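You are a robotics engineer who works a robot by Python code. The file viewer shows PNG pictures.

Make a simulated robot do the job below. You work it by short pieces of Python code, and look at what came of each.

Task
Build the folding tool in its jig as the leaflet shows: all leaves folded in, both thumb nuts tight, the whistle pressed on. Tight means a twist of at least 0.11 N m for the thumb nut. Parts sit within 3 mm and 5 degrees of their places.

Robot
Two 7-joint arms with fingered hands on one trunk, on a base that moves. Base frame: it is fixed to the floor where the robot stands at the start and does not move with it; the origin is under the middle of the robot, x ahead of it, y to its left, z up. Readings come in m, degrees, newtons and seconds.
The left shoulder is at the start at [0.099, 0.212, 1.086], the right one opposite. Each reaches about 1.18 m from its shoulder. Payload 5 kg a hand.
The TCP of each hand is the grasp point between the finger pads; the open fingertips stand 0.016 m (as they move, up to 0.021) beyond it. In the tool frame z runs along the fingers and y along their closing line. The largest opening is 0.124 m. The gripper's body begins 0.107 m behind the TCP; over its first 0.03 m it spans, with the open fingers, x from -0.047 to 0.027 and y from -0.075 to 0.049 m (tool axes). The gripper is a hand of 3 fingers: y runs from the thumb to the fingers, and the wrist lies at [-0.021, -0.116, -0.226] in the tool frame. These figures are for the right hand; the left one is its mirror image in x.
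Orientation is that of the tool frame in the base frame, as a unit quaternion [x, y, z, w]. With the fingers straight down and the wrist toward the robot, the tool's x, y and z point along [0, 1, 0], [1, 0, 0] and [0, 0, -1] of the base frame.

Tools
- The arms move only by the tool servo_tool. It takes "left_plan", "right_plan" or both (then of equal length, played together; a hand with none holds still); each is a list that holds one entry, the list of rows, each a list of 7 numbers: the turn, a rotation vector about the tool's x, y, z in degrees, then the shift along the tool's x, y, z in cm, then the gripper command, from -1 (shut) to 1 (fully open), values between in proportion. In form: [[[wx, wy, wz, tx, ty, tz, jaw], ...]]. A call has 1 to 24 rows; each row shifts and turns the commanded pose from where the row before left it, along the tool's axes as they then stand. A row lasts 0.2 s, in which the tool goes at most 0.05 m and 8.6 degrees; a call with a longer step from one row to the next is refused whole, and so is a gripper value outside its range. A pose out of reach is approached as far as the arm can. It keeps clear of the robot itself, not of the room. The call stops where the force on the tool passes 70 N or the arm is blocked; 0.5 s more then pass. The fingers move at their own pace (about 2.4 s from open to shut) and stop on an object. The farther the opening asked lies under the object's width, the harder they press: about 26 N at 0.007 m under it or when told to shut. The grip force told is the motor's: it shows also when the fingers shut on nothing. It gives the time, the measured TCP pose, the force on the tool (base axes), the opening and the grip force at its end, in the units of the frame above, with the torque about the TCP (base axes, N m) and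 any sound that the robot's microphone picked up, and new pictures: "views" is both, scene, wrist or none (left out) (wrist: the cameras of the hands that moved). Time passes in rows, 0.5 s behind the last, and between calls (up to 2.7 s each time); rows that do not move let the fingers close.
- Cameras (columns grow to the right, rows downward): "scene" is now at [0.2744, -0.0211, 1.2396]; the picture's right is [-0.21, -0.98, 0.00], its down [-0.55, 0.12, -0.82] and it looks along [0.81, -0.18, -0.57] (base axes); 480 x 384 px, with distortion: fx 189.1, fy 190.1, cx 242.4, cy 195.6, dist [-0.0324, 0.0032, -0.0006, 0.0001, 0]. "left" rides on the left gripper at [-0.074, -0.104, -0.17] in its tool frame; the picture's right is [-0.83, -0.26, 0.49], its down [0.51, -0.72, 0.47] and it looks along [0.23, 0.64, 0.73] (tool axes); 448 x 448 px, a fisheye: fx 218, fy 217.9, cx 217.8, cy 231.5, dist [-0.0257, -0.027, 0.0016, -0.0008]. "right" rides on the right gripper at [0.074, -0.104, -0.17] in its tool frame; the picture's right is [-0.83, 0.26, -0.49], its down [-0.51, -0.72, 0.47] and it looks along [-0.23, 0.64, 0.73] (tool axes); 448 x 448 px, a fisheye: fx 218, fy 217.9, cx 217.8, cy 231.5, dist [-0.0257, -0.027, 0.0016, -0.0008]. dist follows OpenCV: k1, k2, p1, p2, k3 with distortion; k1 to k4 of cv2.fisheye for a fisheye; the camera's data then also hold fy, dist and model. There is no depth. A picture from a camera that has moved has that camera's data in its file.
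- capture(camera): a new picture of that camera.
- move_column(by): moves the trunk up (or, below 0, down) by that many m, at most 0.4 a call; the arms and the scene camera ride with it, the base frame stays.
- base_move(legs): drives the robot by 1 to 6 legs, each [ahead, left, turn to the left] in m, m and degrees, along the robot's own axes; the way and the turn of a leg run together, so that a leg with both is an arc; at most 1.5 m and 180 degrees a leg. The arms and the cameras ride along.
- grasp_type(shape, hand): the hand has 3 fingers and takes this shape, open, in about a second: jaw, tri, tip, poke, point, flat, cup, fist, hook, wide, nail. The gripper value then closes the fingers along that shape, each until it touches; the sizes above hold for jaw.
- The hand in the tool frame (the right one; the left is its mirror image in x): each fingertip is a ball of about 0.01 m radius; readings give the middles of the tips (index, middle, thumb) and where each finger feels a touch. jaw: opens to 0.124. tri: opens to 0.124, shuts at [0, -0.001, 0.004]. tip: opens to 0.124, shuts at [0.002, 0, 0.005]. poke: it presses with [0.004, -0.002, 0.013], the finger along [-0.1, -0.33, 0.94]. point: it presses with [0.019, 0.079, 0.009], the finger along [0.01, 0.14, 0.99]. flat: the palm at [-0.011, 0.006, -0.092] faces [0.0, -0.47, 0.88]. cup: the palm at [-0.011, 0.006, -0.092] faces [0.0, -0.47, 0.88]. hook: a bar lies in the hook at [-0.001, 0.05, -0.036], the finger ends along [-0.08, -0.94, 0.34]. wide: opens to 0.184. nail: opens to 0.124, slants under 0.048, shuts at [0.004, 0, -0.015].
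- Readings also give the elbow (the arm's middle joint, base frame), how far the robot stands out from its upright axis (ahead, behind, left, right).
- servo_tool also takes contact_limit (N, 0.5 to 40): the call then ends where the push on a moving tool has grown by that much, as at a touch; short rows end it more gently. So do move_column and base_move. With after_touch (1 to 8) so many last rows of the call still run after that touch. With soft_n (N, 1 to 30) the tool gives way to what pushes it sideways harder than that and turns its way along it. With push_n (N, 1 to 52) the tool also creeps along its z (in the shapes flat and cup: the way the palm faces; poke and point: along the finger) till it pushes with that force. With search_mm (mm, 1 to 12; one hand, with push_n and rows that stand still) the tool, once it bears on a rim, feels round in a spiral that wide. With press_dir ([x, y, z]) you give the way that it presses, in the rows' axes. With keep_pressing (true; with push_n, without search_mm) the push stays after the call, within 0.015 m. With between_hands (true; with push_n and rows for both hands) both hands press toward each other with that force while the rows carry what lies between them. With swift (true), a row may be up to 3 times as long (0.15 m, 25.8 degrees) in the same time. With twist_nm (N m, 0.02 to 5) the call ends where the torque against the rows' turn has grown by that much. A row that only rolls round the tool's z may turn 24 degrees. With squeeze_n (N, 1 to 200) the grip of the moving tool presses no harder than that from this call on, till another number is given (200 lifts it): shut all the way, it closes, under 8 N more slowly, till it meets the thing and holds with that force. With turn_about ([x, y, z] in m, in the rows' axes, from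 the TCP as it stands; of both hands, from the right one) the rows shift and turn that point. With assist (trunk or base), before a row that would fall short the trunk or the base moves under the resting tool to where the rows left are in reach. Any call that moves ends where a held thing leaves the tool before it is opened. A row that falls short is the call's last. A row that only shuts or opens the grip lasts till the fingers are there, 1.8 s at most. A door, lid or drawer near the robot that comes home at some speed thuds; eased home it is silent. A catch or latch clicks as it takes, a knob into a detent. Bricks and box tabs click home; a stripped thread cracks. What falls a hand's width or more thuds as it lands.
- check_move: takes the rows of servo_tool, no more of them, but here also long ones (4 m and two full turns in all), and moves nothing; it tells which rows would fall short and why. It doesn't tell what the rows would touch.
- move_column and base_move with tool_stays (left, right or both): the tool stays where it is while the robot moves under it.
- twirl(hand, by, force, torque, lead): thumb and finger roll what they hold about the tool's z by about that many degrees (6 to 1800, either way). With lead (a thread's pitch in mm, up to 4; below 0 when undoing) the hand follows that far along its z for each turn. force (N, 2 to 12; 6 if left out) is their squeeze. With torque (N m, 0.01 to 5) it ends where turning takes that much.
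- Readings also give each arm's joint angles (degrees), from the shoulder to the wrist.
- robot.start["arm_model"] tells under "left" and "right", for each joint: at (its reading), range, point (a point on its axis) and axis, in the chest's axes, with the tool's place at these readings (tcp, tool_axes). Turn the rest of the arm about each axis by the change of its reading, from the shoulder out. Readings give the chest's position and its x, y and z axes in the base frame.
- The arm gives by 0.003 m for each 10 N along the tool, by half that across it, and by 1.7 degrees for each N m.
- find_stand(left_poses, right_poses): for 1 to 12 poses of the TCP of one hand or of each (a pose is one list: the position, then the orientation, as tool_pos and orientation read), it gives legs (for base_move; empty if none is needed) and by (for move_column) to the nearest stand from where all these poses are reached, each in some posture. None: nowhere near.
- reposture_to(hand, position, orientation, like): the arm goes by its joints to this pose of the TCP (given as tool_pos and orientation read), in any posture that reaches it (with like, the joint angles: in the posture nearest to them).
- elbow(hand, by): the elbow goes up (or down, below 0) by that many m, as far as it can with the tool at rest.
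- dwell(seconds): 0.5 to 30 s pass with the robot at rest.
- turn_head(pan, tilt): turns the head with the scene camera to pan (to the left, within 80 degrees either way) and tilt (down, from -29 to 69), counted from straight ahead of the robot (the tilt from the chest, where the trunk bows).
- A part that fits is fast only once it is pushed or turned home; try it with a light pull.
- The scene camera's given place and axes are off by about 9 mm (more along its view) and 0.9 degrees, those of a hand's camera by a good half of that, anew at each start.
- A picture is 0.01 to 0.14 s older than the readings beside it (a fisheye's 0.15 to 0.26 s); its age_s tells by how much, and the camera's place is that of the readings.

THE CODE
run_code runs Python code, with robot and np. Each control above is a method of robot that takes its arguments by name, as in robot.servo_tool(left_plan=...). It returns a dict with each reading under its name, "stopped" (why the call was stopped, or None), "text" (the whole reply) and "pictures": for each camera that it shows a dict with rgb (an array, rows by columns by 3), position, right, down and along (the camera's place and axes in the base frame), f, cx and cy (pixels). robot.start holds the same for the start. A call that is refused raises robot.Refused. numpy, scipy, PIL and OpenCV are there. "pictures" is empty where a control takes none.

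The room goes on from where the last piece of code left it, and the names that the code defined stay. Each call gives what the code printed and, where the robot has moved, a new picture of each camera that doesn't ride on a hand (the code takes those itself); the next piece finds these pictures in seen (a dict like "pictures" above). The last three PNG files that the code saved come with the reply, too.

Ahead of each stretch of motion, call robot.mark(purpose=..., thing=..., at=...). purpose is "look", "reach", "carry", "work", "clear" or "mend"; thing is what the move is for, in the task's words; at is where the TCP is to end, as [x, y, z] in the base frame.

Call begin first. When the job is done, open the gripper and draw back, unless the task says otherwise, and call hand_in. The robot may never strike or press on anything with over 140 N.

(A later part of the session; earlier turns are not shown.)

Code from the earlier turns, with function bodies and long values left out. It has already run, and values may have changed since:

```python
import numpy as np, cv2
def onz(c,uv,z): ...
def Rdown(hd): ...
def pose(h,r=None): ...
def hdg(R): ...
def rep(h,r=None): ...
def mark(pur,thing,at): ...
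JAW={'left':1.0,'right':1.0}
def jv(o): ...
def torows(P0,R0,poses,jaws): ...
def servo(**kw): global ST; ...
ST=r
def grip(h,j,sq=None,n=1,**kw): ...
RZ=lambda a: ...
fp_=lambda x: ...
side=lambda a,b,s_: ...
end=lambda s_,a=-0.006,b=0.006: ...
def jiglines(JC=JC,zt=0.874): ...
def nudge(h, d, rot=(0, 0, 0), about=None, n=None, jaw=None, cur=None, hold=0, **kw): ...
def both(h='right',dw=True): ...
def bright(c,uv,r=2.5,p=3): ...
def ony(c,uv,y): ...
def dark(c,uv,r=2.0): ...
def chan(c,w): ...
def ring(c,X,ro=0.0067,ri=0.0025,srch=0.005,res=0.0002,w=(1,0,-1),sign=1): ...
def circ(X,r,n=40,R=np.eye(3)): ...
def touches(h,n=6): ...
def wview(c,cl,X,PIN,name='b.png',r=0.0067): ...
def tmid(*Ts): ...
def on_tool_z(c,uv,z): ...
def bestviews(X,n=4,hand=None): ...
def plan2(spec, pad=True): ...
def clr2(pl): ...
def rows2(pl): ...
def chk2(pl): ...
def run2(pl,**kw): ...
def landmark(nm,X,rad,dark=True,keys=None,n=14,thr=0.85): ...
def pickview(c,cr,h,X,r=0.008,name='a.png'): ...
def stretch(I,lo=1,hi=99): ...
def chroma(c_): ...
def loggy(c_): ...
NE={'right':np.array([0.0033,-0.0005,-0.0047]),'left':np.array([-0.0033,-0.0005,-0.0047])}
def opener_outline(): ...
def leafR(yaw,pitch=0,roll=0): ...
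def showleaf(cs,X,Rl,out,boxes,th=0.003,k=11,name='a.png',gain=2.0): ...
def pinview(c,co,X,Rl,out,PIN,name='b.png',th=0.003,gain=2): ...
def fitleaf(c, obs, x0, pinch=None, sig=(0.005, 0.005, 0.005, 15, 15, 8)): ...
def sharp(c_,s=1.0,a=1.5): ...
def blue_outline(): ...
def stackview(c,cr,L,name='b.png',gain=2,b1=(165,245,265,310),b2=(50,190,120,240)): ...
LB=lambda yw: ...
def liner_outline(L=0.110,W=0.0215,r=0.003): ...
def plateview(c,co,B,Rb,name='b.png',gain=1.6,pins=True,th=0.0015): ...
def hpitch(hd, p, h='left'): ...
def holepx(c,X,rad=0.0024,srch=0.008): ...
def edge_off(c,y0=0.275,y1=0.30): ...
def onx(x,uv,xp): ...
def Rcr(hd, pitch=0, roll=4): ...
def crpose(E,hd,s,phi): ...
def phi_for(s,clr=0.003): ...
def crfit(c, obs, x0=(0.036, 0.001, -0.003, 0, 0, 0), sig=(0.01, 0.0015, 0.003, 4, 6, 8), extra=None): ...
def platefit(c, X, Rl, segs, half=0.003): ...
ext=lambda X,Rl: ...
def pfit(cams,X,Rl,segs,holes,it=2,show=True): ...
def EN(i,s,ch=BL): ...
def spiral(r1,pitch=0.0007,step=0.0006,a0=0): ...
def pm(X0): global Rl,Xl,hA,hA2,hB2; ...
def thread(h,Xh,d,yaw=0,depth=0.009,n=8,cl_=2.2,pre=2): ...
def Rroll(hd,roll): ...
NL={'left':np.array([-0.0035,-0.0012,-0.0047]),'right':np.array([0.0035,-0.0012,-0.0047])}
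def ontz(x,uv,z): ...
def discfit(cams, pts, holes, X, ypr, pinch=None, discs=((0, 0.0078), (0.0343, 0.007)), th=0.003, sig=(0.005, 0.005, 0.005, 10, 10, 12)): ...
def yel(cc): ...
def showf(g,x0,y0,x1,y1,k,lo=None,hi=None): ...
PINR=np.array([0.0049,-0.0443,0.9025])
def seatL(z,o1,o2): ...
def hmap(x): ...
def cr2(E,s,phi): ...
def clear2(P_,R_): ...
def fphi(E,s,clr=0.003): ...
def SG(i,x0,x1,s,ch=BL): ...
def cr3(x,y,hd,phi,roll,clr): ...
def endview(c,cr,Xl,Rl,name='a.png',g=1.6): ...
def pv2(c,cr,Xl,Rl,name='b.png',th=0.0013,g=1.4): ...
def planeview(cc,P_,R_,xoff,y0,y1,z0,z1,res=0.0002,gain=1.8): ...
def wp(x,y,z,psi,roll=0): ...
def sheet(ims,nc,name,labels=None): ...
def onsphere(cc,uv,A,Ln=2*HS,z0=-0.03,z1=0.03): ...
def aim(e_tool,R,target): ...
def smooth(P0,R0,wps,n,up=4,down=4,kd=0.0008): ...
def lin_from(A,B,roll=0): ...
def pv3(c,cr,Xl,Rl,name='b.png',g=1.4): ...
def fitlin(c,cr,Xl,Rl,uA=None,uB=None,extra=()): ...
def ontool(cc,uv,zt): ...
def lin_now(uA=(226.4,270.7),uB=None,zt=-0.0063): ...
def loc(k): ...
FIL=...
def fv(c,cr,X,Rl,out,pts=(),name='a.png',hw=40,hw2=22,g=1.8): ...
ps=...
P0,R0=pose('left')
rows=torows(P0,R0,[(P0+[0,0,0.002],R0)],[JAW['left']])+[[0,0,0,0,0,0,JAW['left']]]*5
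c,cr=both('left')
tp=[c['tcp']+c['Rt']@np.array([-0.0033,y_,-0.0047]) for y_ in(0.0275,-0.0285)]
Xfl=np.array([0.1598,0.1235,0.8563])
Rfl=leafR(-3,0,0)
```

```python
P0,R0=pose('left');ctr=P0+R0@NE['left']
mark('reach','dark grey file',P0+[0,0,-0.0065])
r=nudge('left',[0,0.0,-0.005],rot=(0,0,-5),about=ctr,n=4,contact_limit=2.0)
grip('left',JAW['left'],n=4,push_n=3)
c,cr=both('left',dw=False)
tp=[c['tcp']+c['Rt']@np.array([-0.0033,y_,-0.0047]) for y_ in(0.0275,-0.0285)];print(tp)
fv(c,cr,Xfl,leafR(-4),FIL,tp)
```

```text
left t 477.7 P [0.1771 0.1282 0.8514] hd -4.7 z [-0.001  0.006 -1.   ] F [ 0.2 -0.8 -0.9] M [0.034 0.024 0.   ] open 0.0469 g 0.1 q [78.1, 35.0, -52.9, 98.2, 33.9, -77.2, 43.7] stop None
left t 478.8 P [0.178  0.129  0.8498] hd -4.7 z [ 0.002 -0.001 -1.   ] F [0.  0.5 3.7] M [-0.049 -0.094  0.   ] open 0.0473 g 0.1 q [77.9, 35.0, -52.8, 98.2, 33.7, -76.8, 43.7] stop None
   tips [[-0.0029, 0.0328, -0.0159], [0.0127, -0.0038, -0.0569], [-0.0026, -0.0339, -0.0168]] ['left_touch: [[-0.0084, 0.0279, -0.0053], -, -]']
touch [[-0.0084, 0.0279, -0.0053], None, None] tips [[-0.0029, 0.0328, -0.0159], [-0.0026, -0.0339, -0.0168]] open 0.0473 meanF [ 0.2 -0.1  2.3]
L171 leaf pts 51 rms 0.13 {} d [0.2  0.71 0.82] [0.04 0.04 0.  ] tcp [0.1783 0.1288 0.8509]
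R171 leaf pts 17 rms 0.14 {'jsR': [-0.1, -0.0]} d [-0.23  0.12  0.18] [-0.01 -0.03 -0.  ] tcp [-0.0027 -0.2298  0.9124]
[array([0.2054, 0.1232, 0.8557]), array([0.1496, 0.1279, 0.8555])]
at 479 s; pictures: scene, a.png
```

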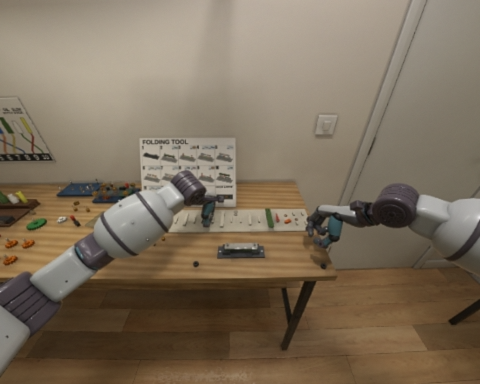

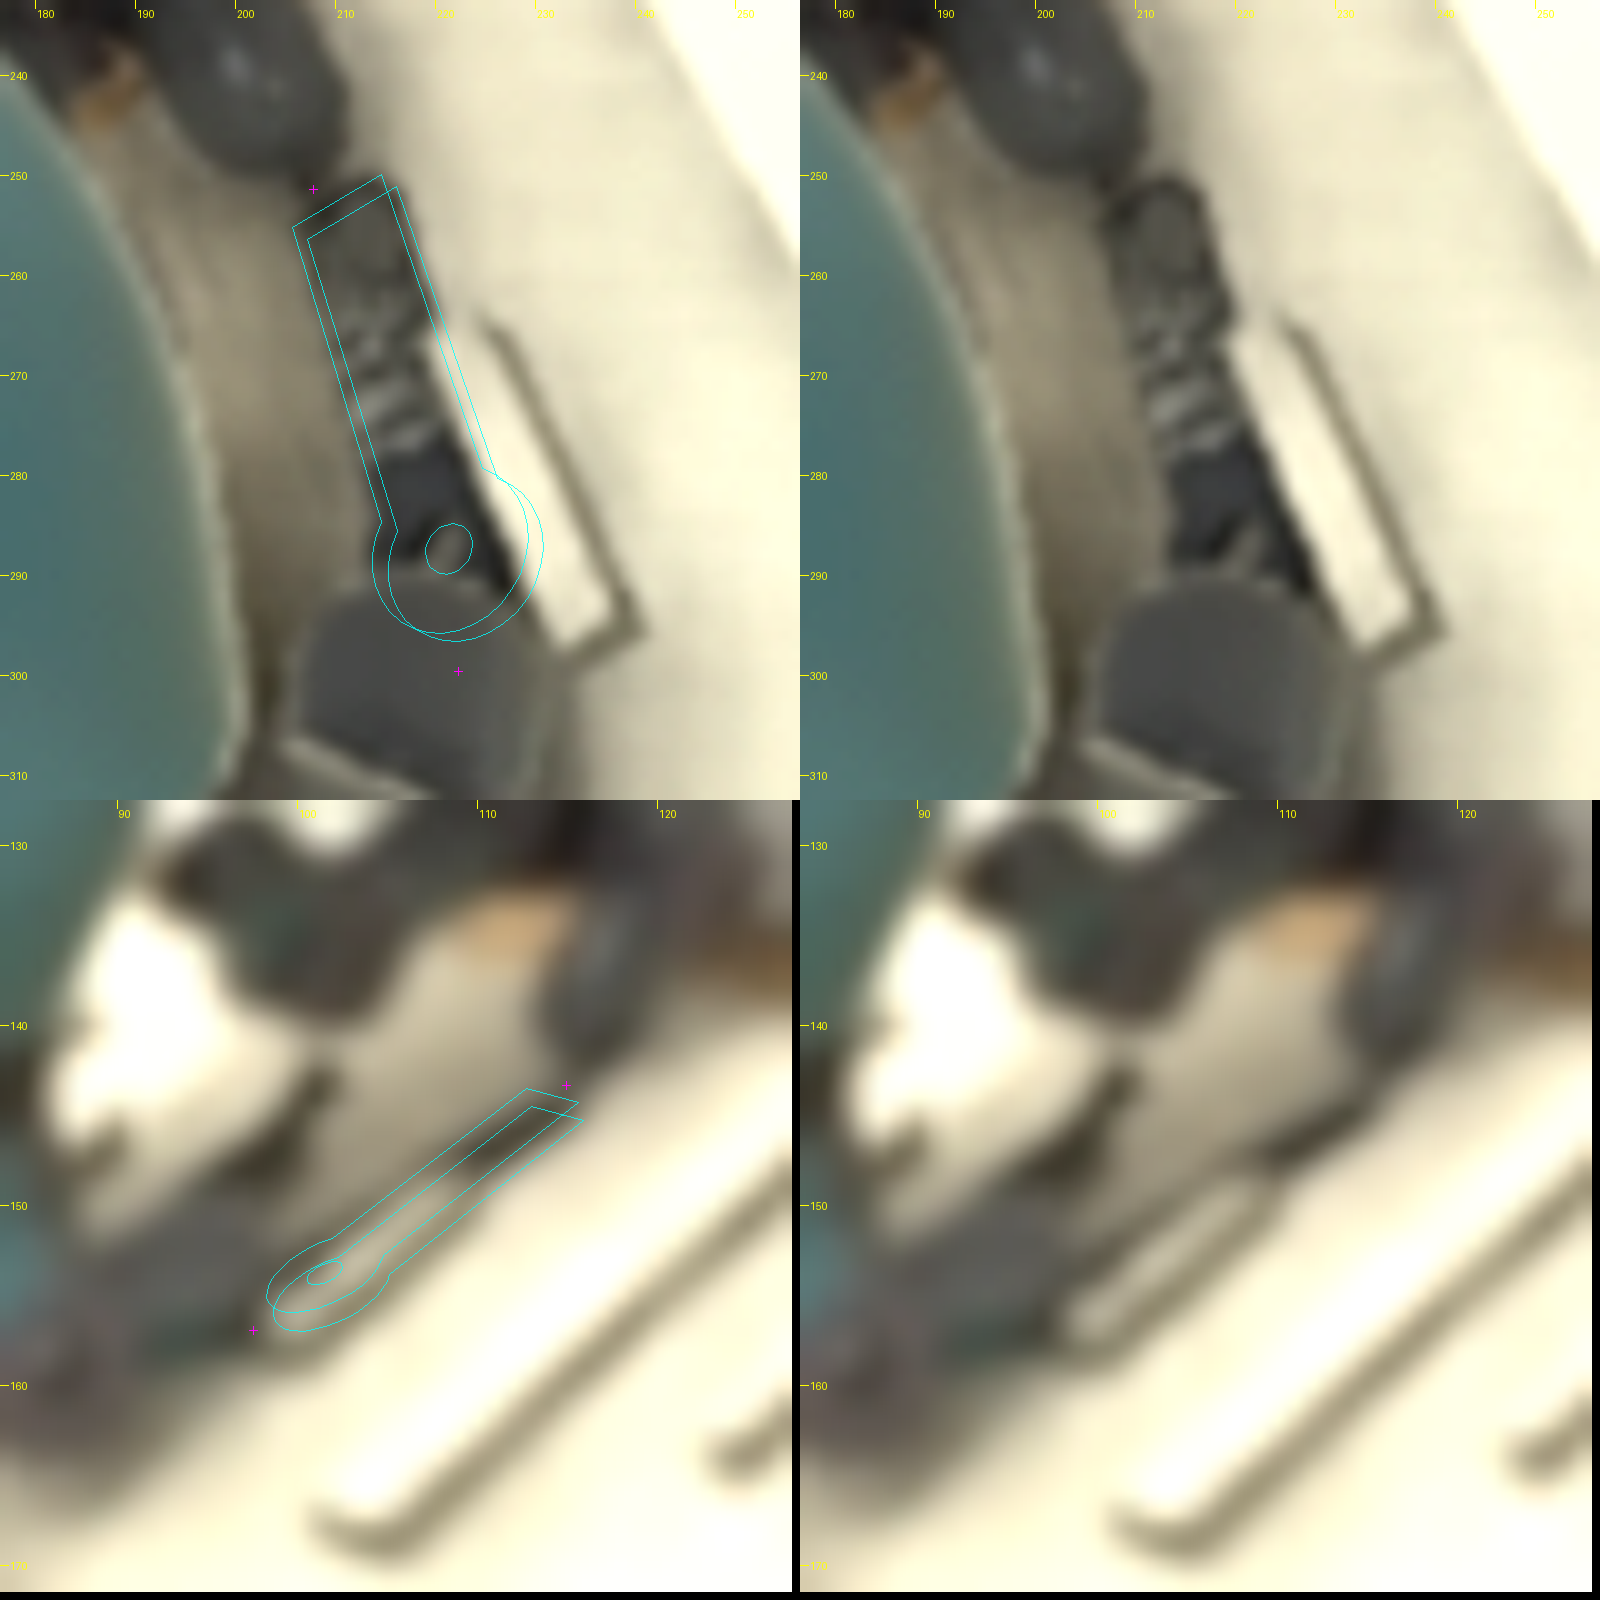

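```python
grip('left',-1,4,push_n=3)
c,cr=both('left',dw=False)
fv(c,cr,Xfl,leafR(-4),FIL,[])
```

```text
left t 479.9 P [0.1779 0.1291 0.8496] hd -4.7 z [ 0.002 -0.001 -1.   ] F [0.6 0.7 2.6] M [-0.027 -0.096  0.04 ] open 0.0413 g 3.8 q [78.0, 35.0, -52.8, 98.1, 33.7, -76.8, 43.7] stop None
   tips [[-0.0042, 0.0299, -0.0146], [0.0132, -0.0052, -0.0613], [-0.0025, -0.0314, -0.0172]] ['left_touch: [[-0.0052, 0.0255, -0.0062], -, [-0.003, -0.0246, -0.0067]]']
touch [[-0.0052, 0.0255, -0.0062], None, [-0.003, -0.0246, -0.0067]] tips [[-0.0042, 0.0299, -0.0146], [-0.0025, -0.0314, -0.0172]] open 0.0413 meanF None
L172 leaf pts 51 rms 0.14 {} d [0.4  0.59 0.81] [ 0.03  0.05 -0.  ] tcp [0.1785 0.1287 0.8507]
R172 leaf pts 18 rms 0.14 {'jsR': [-0.1, 0.0]} d [-0.29  0.03  0.07] [-0.01 -0.01 -0.01] tcp [-0.0027 -0.2299  0.9124]
at 480 s; pictures: scene, a.png
```

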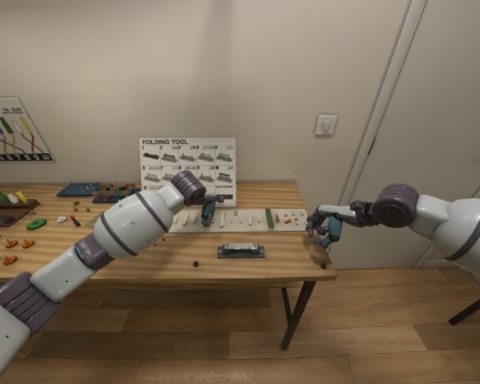

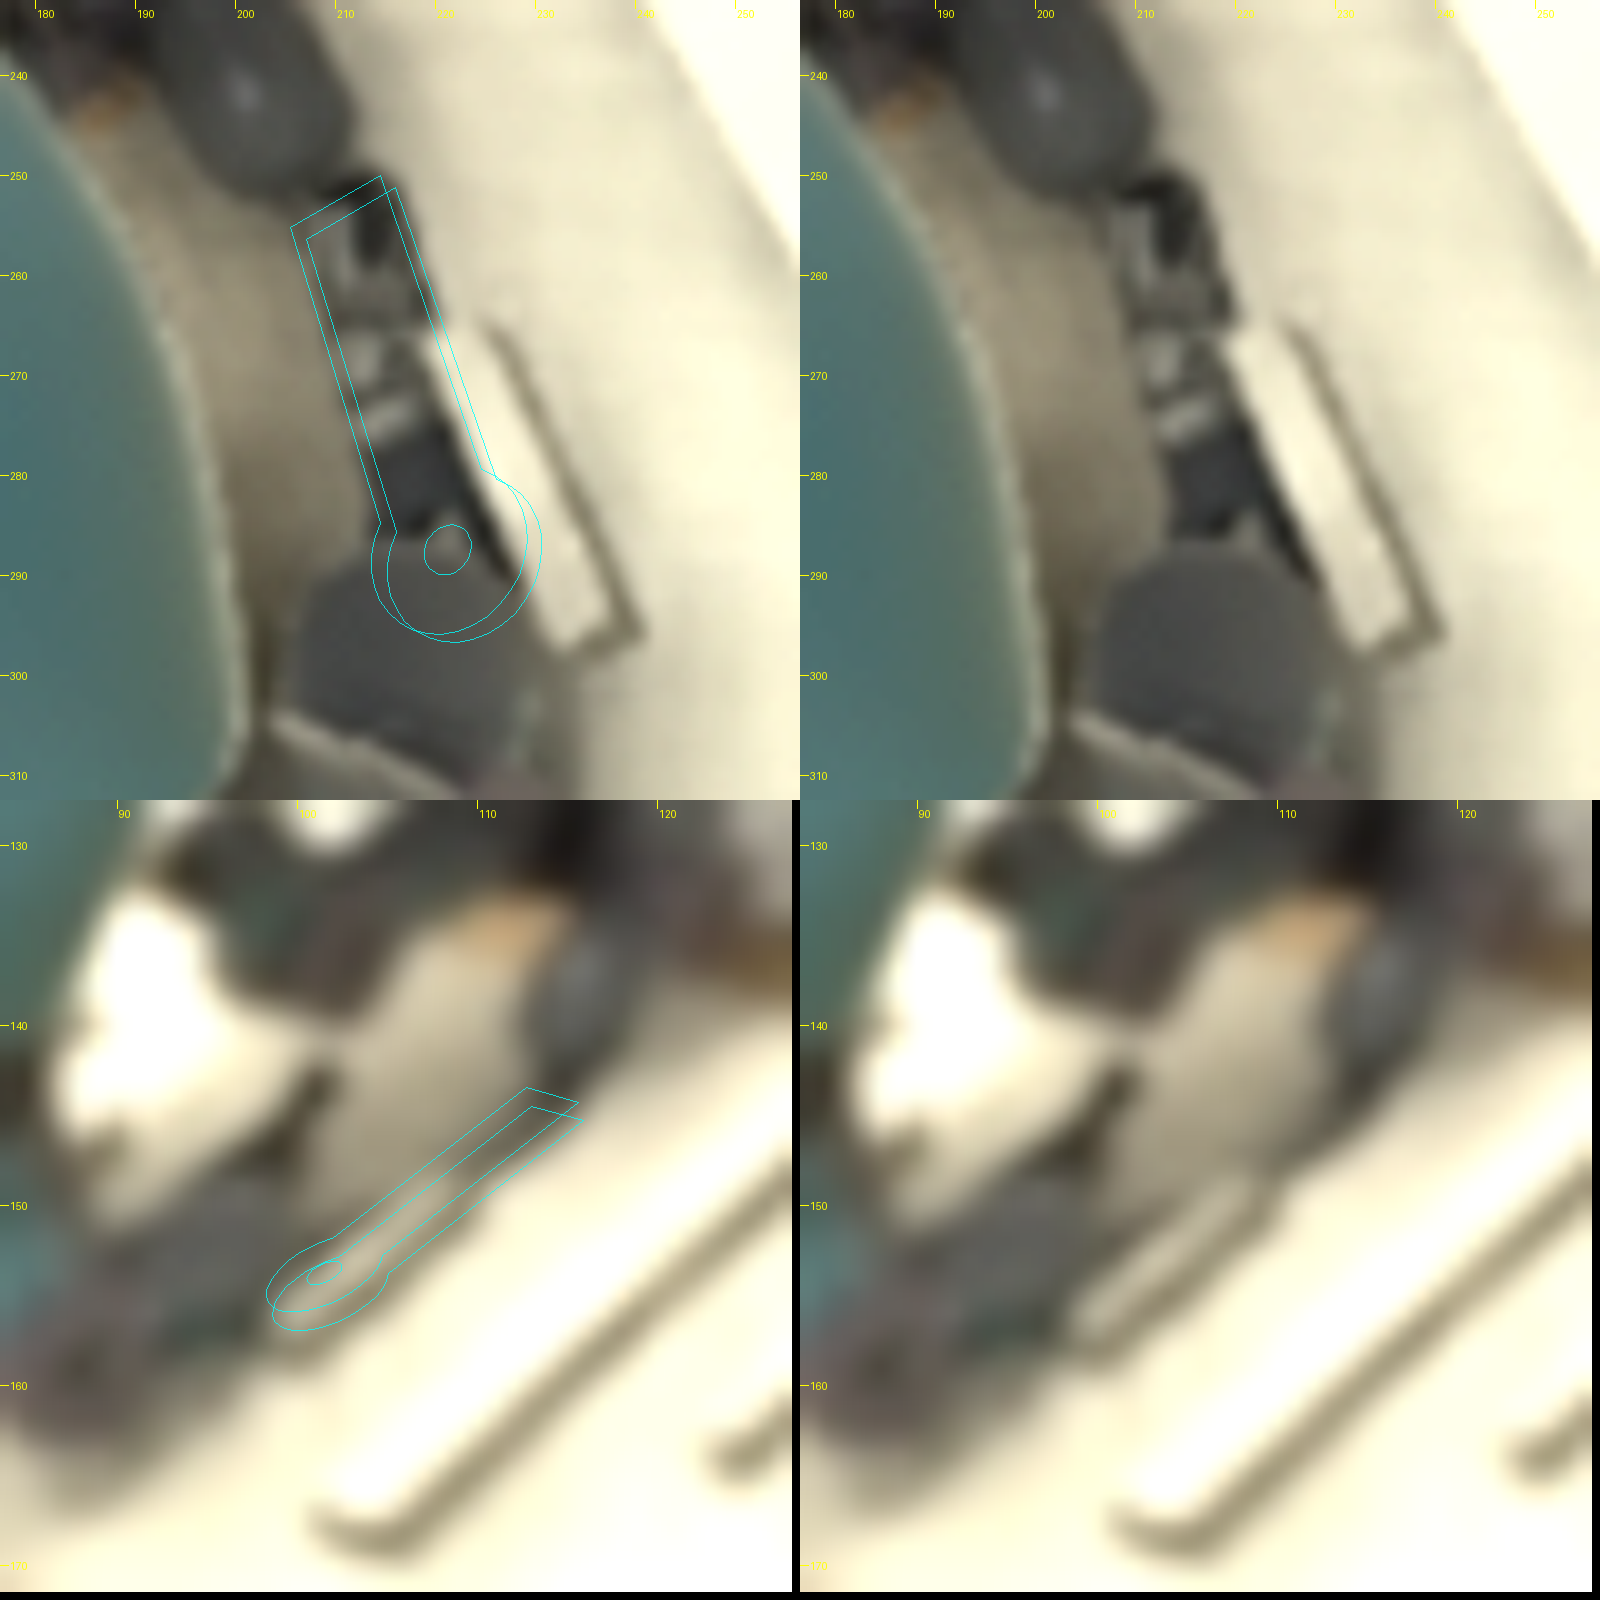

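```python
P0,R0=pose('left');Rs=Rdown(30);Ps=np.array([0.036,0.128,0.8497+0.0015])-Rs@NE['left']
mark('carry','dark grey file',Ps)
wps=[(P0+[0,0.001,0.013],R0),(P0+[-0.03,0.002,0.019],Rdown(0)),(Ps+[0.025,0,0.018],Rdown(24)),(Ps+[0,0,0.007],Rs),(Ps,Rs)]
ps=smooth(P0,R0,wps,16,3,5)
r=servo(left_plan=[torows(P0,R0,ps,[-1]*16)]);rep('left');print(ST['left_touch'])
c,cr=both('left',dw=False)
Xfl=c['tcp']+c['Rt']@np.array([-0.0048,-0.0162,-0.0062]);Rfl=leafR(hdg(c['Rt'])+0.5)
FIL=np.array([[0.007*np.cos(a),0.007*np.sin(a),0] for a in np.radians(np.linspace(50,310,25))]+[[0.0395,-0.0052,0],[0.0407,-0.004,0],[0.0407,0.004,0],[0.0395,0.0052,0],[0.0045,0.0054,0]])
print(Xfl);fv(c,cr,Xfl,Rfl,FIL,[])
```

```text
left t 483.5 P [0.0361 0.1304 0.8462] hd 29.9 z [ 0.003  0.001 -1.   ] F [0.2 0.3 0. ] M [0.019 0.007 0.01 ] open 0.0401 g 3.9 q [69.1, 34.3, -52.8, 118.2, 16.9, -108.7, 80.7] stop None
[[-0.0029, 0.0247, -0.005], None, [-0.0029, -0.0227, -0.0072]]
touch [[-0.0029, 0.0247, -0.005], None, [-0.0029, -0.0227, -0.0072]] tips [[-0.0037, 0.0299, -0.0136], [-0.0025, -0.0314, -0.0172]] open 0.0401 meanF None
L173 leaf pts 72 rms 0.1 {'jsL': [-0.3, -0.6], 'nutL': [-0.2, 0.1]} d [-0.14  1.17  2.5 ] [-0.03  0.01 -0.16] tcp [0.0352 0.1325 0.8486]
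R173 leaf pts 19 rms 0.16 {'jsR': [-0.1, 0.0]} d [-0.4   0.17  0.1 ] [-0.05 -0.03 -0.06] tcp [-0.0027 -0.2297  0.9124]
[0.0234 0.1203 0.8547]
at 483 s; pictures: scene, a.png
```

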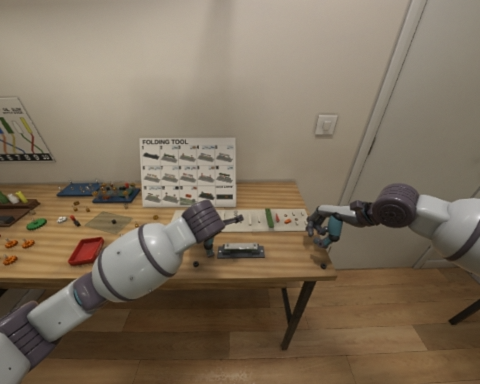

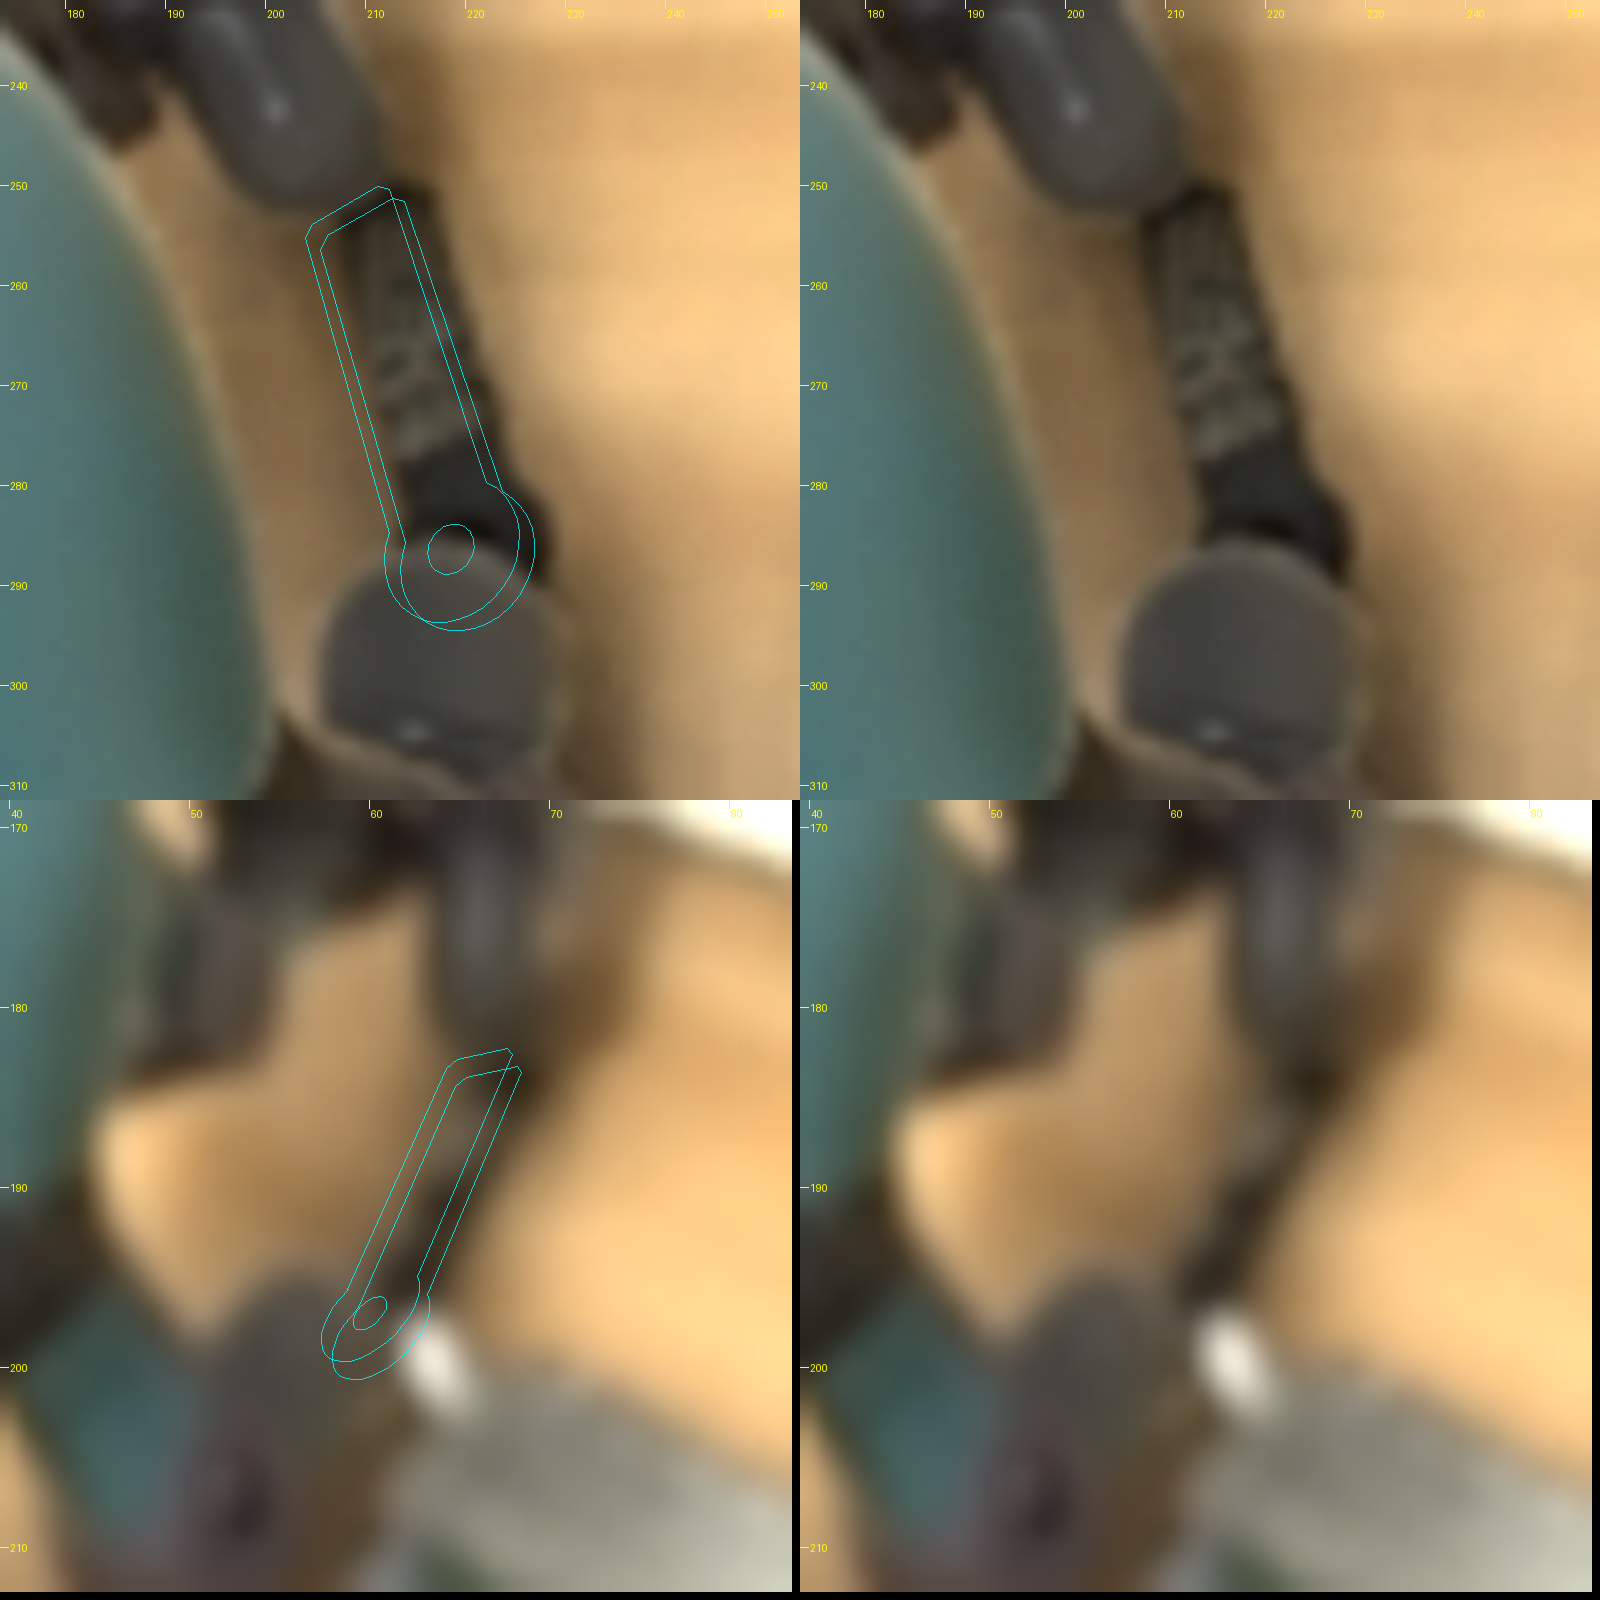

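```python
Xfl=np.array([0.0248,0.1180,0.8512]);Rfl=leafR(29.5)
Rg=Rdown(29.5-90);Xg=Xfl+Rfl@[0.0165,0,0];Xg[2]=0.8497;Pg=Xg-Rg@NL['left']-Rg[:,0]*0.0007
mark('reach','dark grey file',Pg)
P0,R0=pose('left');P1=P0+[0,0,-0.001]
rows=torows(P0,R0,[(P1,R0)],[-1])+[[0,0,0,0,0,0,jv(0.048)]]
ps=smooth(P1,R0,[(P1+[0,0,0.011],R0),((P1+Pg)/2+[0,0,0.014],Rdown(-15)),(Pg+[0,0,0.008],Rg)],16,1,2)
JAW['left']=jv(0.015)
rows+=torows(P1,R0,ps,[jv(0.048)]*5+[JAW['left']]*11)
print(max(np.linalg.norm(x[:3]) for x in rows))
r=servo(left_plan=[rows]);rep('left')
c,cr=both('left')
tp=[c['tcp']+c['Rt']@np.array([-0.0035,y_,-0.0047]) for y_ in(0.011,-0.013)];print([(t-Xfl)@Rfl*1000 for t in tp])
fv(c,cr,Xfl,Rfl,FIL,tp)
```

```text
7.576855812459864
left t 488.2 P [0.0389 0.1272 0.8534] hd -60.7 z [-0.003  0.001 -1.   ] F [ 0.5 -0.4  0.3] M [0.03  0.033 0.   ] open 0.0151 g 0.0 q [76.7, 48.7, -55.4, 108.7, 73.0, -63.0, -11.8] stop None
touch None tips [[-0.0058, 0.0182, -0.014], [-0.0034, -0.0183, -0.0176]] open 0.0151 meanF [-0.4  0.3 -0.1]
L174 leaf pts 7 rms 0.06 {'jsL': [-0.3, 0.0], 'nutL': [0.1, 0.0]} d [ 2.53  0.47 -0.23] [ 0.05  0.18 -0.  ] tcp [0.0421 0.1273 0.853 ]
R174 leaf pts 19 rms 0.14 {'jsR': [-0.1, -0.0]} d [-0.25  0.25  0.15] [-0.04 -0.03 -0.03] tcp [-0.0024 -0.2297  0.9123]
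[array([ 16.1169, -11.4208,   6.4742]), array([16.1561, 12.5789,  6.5751])]
at 489 s; pictures: scene, a.png
```

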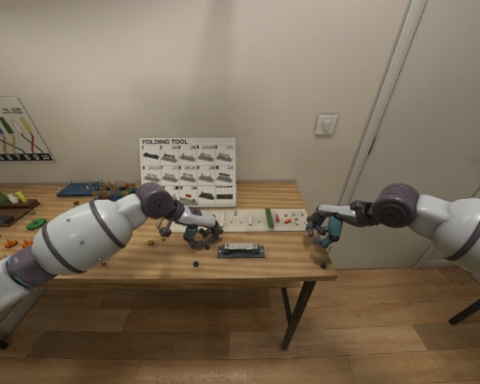

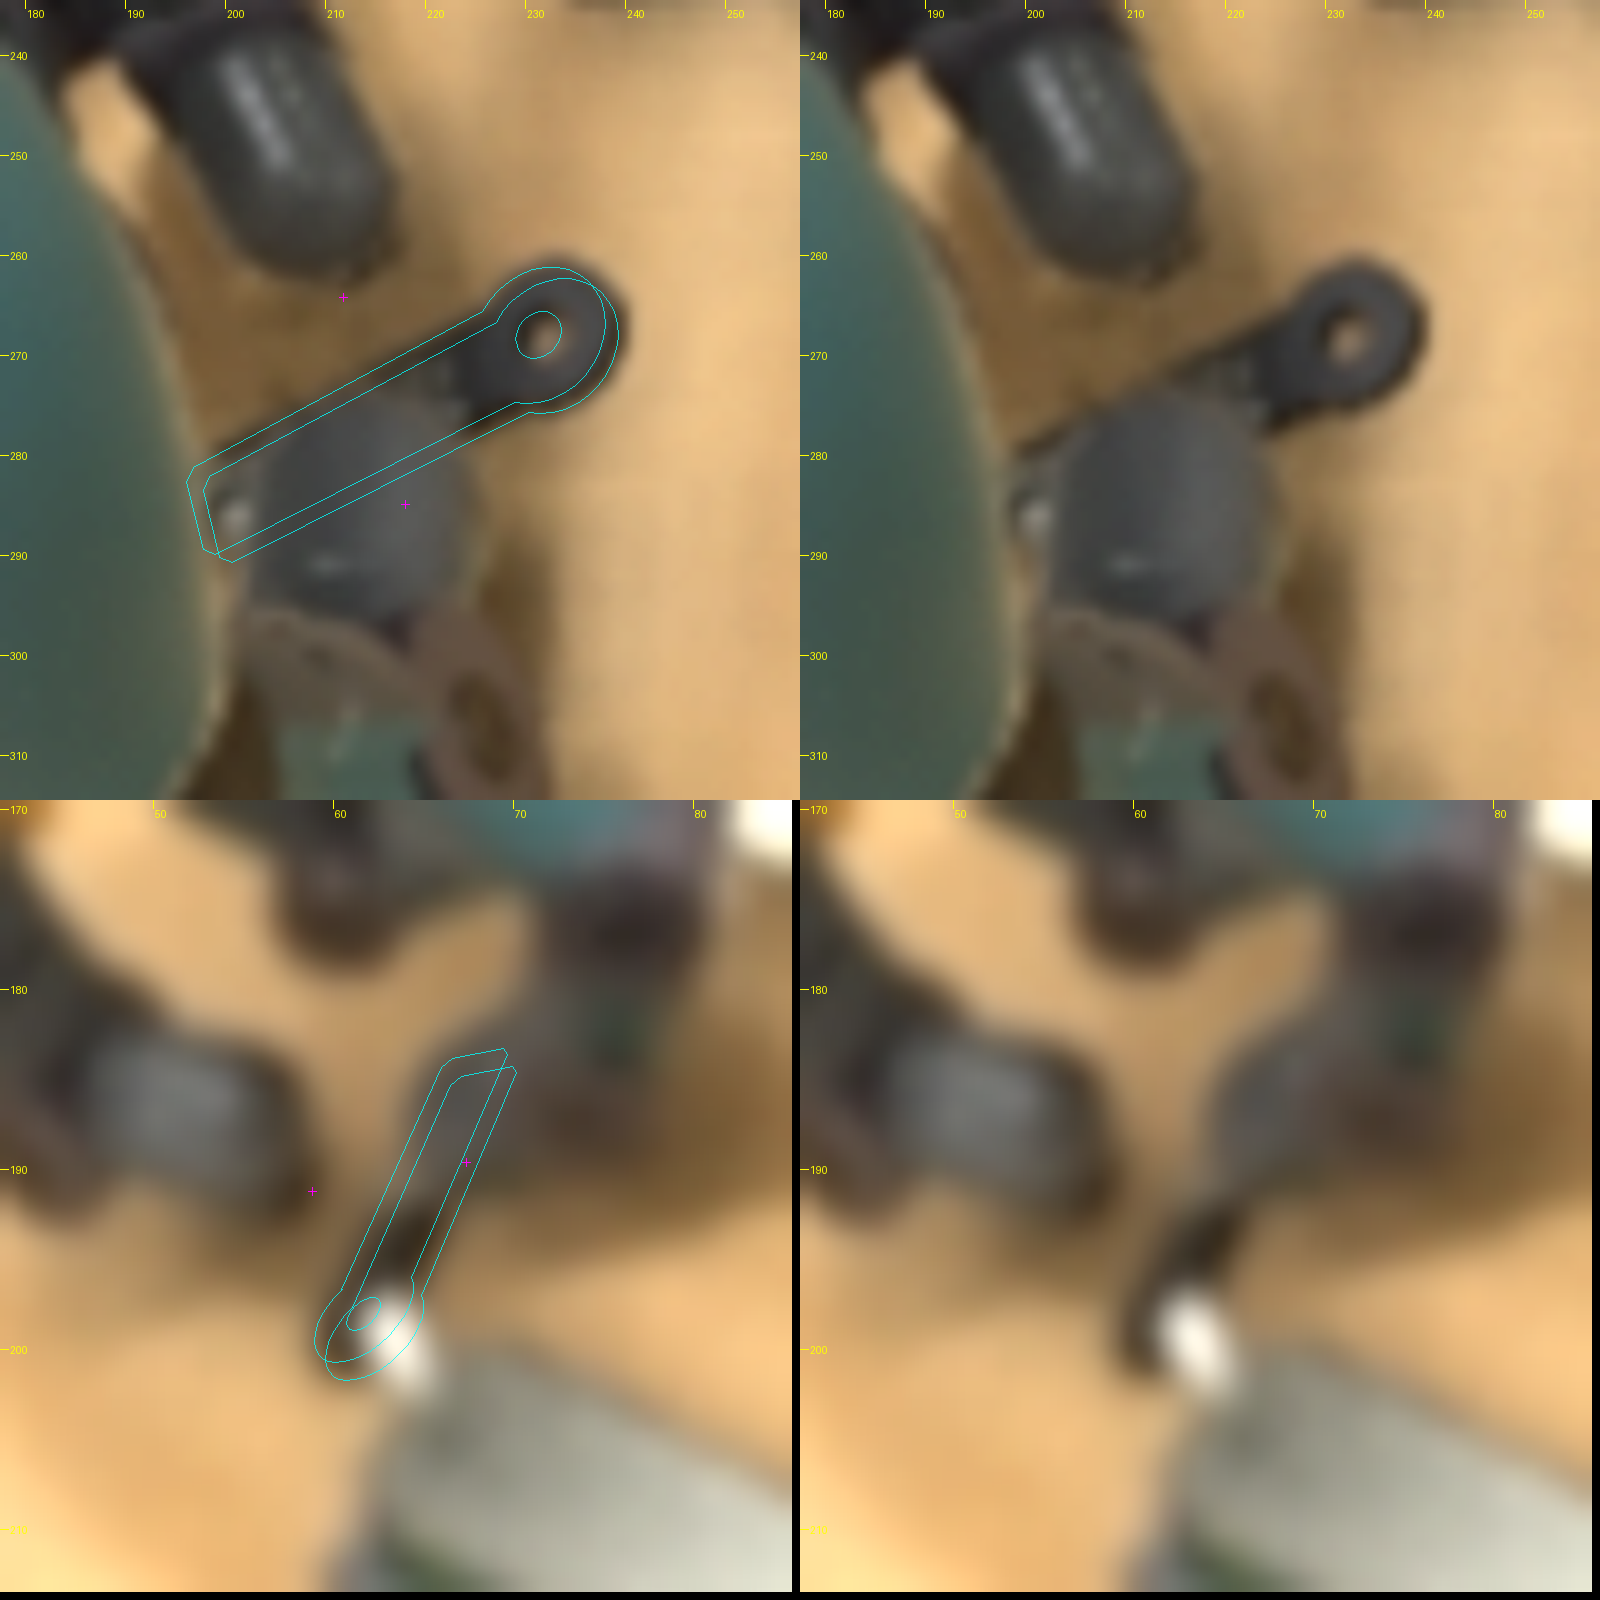

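```python
r=nudge('left',Rfl@[-0.0008,-0.0005,0]+[0,0,-0.0068],n=4,contact_limit=2.0)
grip('left',JAW['left'],n=4,push_n=3)
grip('left',-1,3.5,push_n=3)
c,cr=both('left',dw=False)
fv(c,cr,Xfl,Rfl,FIL,[])
```

```text
left t 490.0 P [0.0389 0.1247 0.8475] hd -60.6 z [-0.001  0.002 -1.   ] F [-0.9 -0.6  0.7] M [ 0.035 -0.008 -0.04 ] open 0.0151 g 0.0 q [76.3, 48.5, -55.6, 108.5, 72.5, -62.6, -11.7] stop None
left t 491.2 P [0.0398 0.1258 0.8448] hd -60.6 z [-0.001  0.002 -1.   ] F [-0.5 -0.6  1.5] M [-0.024 -0.02   0.   ] open 0.0159 g 0.0 q [76.1, 48.4, -55.6, 108.4, 72.4, -62.4, -11.9] stop None
   tips [[-0.0056, 0.0169, -0.0156], [0.013, -0.0045, -0.0566], [-0.0034, -0.0183, -0.0176]] ['left_touch: [[-0.01, 0.0103, -0.0047], -, -]']
left t 492.5 P [0.0397 0.1257 0.8453] hd -60.6 z [-0.001  0.002 -1.   ] F [ 1.3 -0.8  3.6] M [-0.043  0.026  0.01 ] open 0.0043 g 3.5 q [76.2, 48.4, -55.6, 108.4, 72.4, -62.4, -11.8] stop None
   tips [[-0.0059, 0.012, -0.0144], [0.0135, -0.0049, -0.0619], [-0.0019, -0.0142, -0.0168]] ['left_touch: [[-0.0052, 0.0053, -0.0059], -, [0.0029, -0.0064, -0.0059]]']
touch [[-0.0052, 0.0053, -0.0059], None, [0.0029, -0.0064, -0.0059]] tips [[-0.0059, 0.012, -0.0144], [-0.0019, -0.0142, -0.0168]] open 0.0043 meanF None
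L175 leaf pts 8 rms 0.12 {'jsL': [-0.3, 0.2], 'nutL': [0.1, -0.1]} d [ 2.45  0.86 -1.06] [0.12 0.2  0.07] tcp [0.0418 0.125  0.845 ]
R175 leaf pts 19 rms 0.14 {'jsR': [-0.1, -0.0]} d [-0.19  0.22  0.06] [-0.06 -0.01 -0.05] tcp [-0.0027 -0.2298  0.9125]
at 493 s; pictures: scene, a.png
```

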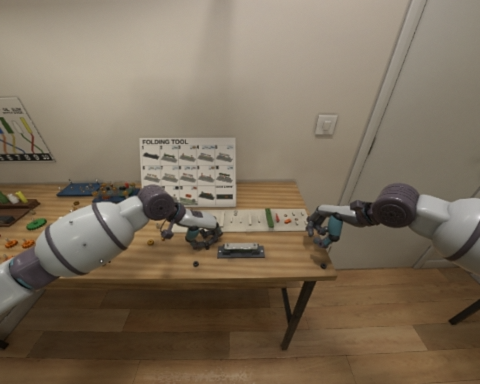

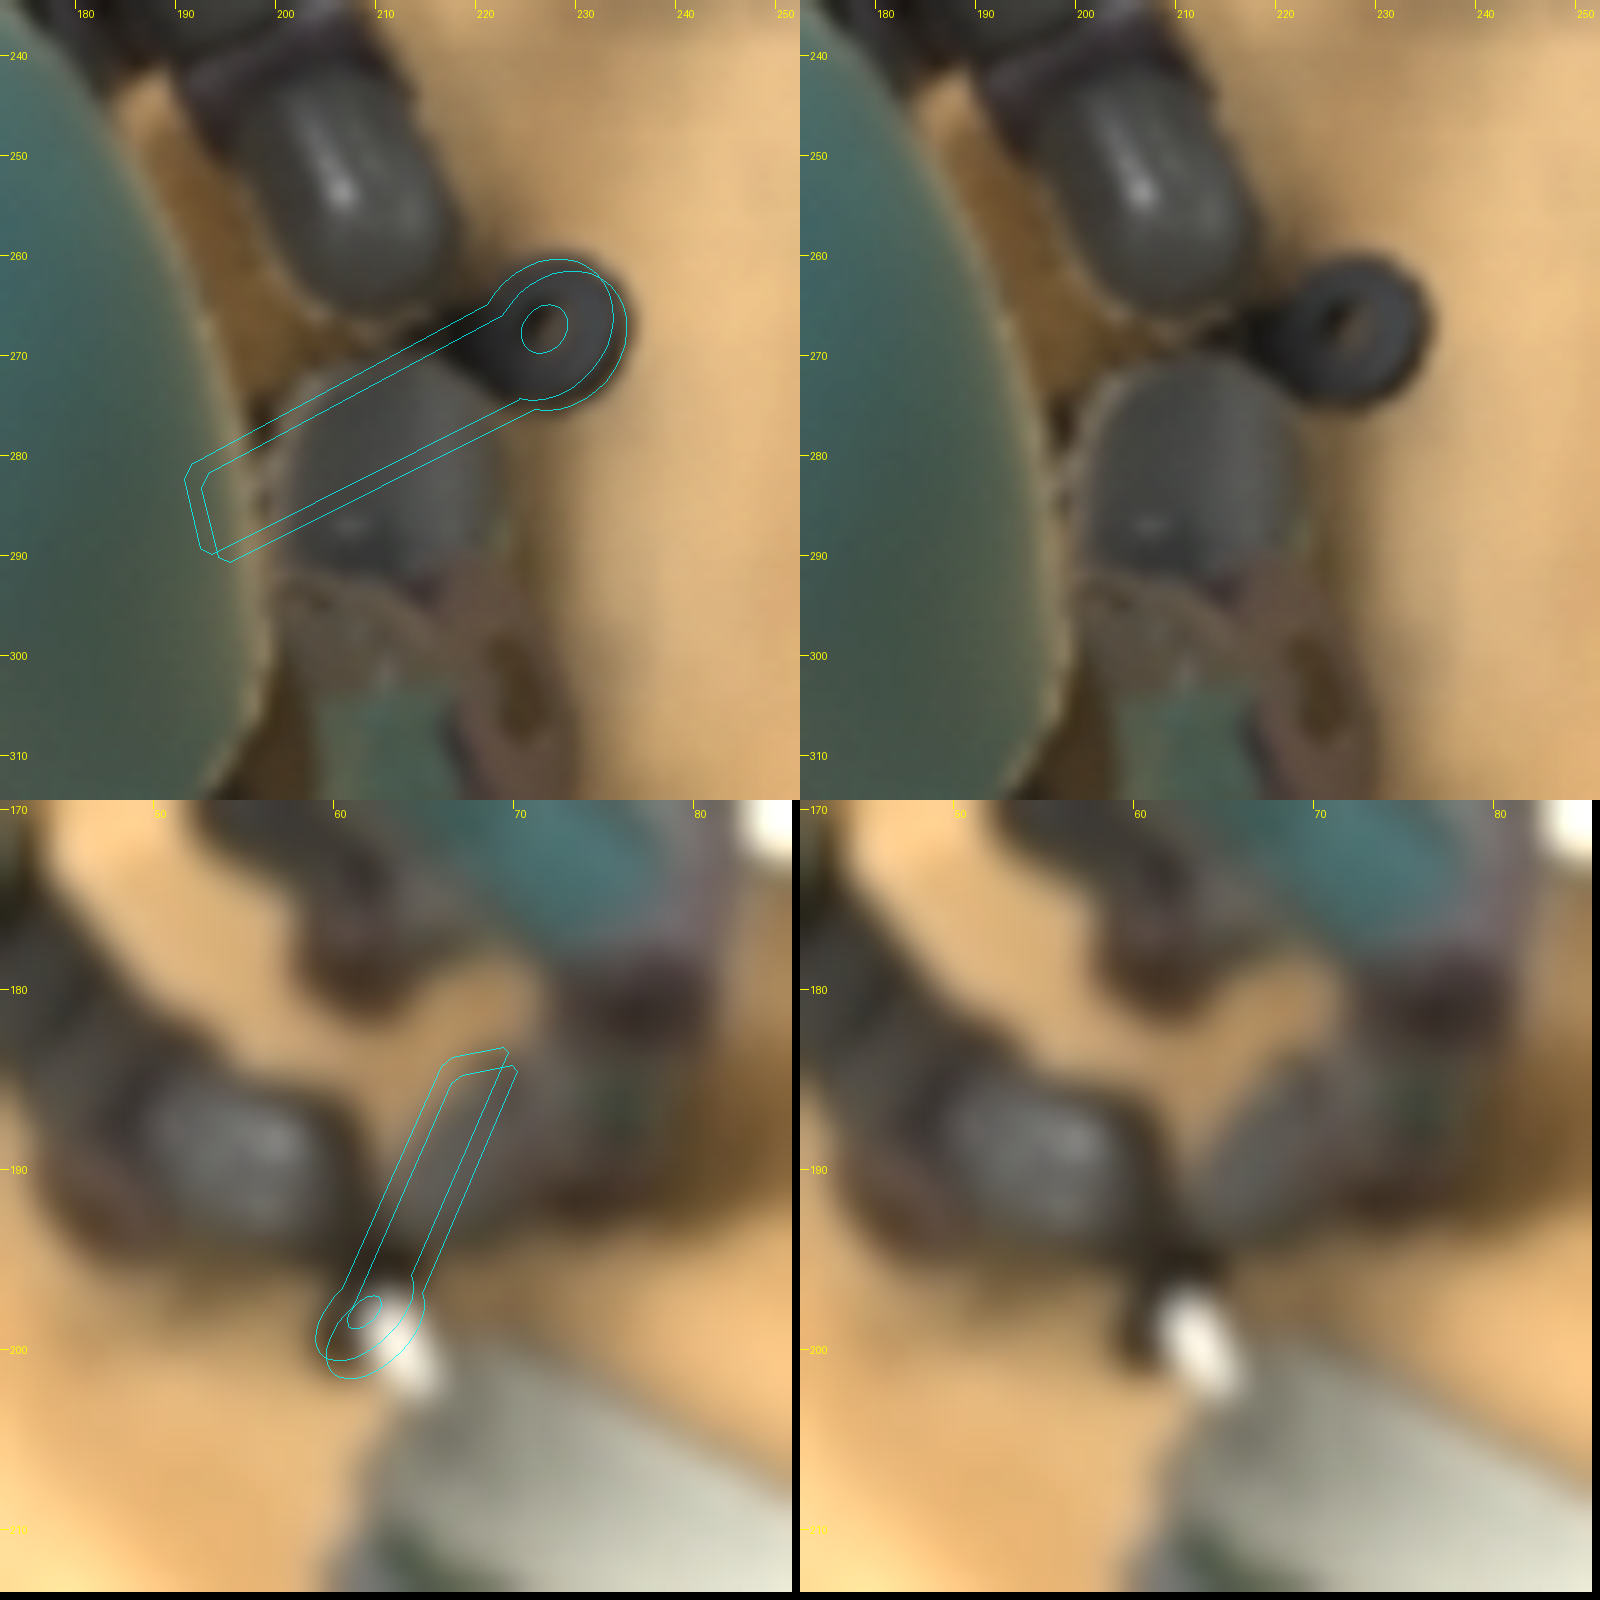

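```python
Hh=onz(c,np.array([226.9,267.0]),0.8527)-[0,0,0.0015];Ht=(Hh-c['tcp'])@c['Rt'];print(Ht)
Rj=Rdown(3);Pj=PINR+[0,0,0.0058]-Rj@Ht-Rj[:,0]*0.0007
mark('carry','dark grey file',Pj)
P0,R0=pose('left')
wps=[(P0+[0,0,0.015],R0),(np.array([0.037,0.10,0.905]),Rdown(-48)),(np.array([0.015,0.02,0.917]),Rdown(-10)),(Pj+[0,0.002,0.009],Rj),(Pj,Rj)]
ps=smooth(P0,R0,wps,19,3,4)
r=servo(left_plan=[torows(P0,R0,ps,[-1]*19)]);rep('left')
c,cr=both('left')
Xfl=c['tcp']+c['Rt']@Ht;Rfl=leafR(hdg(c['Rt'])+87);print((Xfl-PINR)*1000)
fv(c,cr,Xfl,Rfl,FIL,[PINR],hw=30,hw2=20)
```

```text
[-0.0184 -0.0019 -0.0062]
left t 496.7 P [ 0.0067 -0.0278  0.9029] hd 2.9 z [-0.001 -0.002 -1.   ] F [-0.3  0.5 -0.3] M [-0.011  0.028  0.   ] open 0.0034 g 3.6 q [79.0, 24.9, -61.2, 119.7, 24.3, -104.9, 69.6] stop None
touch [[0.0006, 0.0035, -0.0059], None, [-0.0004, -0.0068, -0.0058]] tips [[-0.0059, 0.0113, -0.0138], [-0.0019, -0.0142, -0.0168]] open 0.0034 meanF [-0.1 -0.   0.1]
L176 leaf pts 38 rms 0.11 {'jsR': [-0.2, -0.0], 'nutL': [-0.1, -0.1]} d [ 0.57  0.74 -0.7 ] [0.01 0.22 0.  ] tcp [ 0.007  -0.0267  0.9018]
R176 leaf pts 19 rms 0.15 {'jsR': [-0.1, 0.0]} d [-0.33  0.18  0.15] [-0.04 -0.04 -0.05] tcp [-0.0025 -0.2297  0.9123]
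[ 1.0348 -0.8158  5.4711]
at 497 s; pictures: scene, a.png
```

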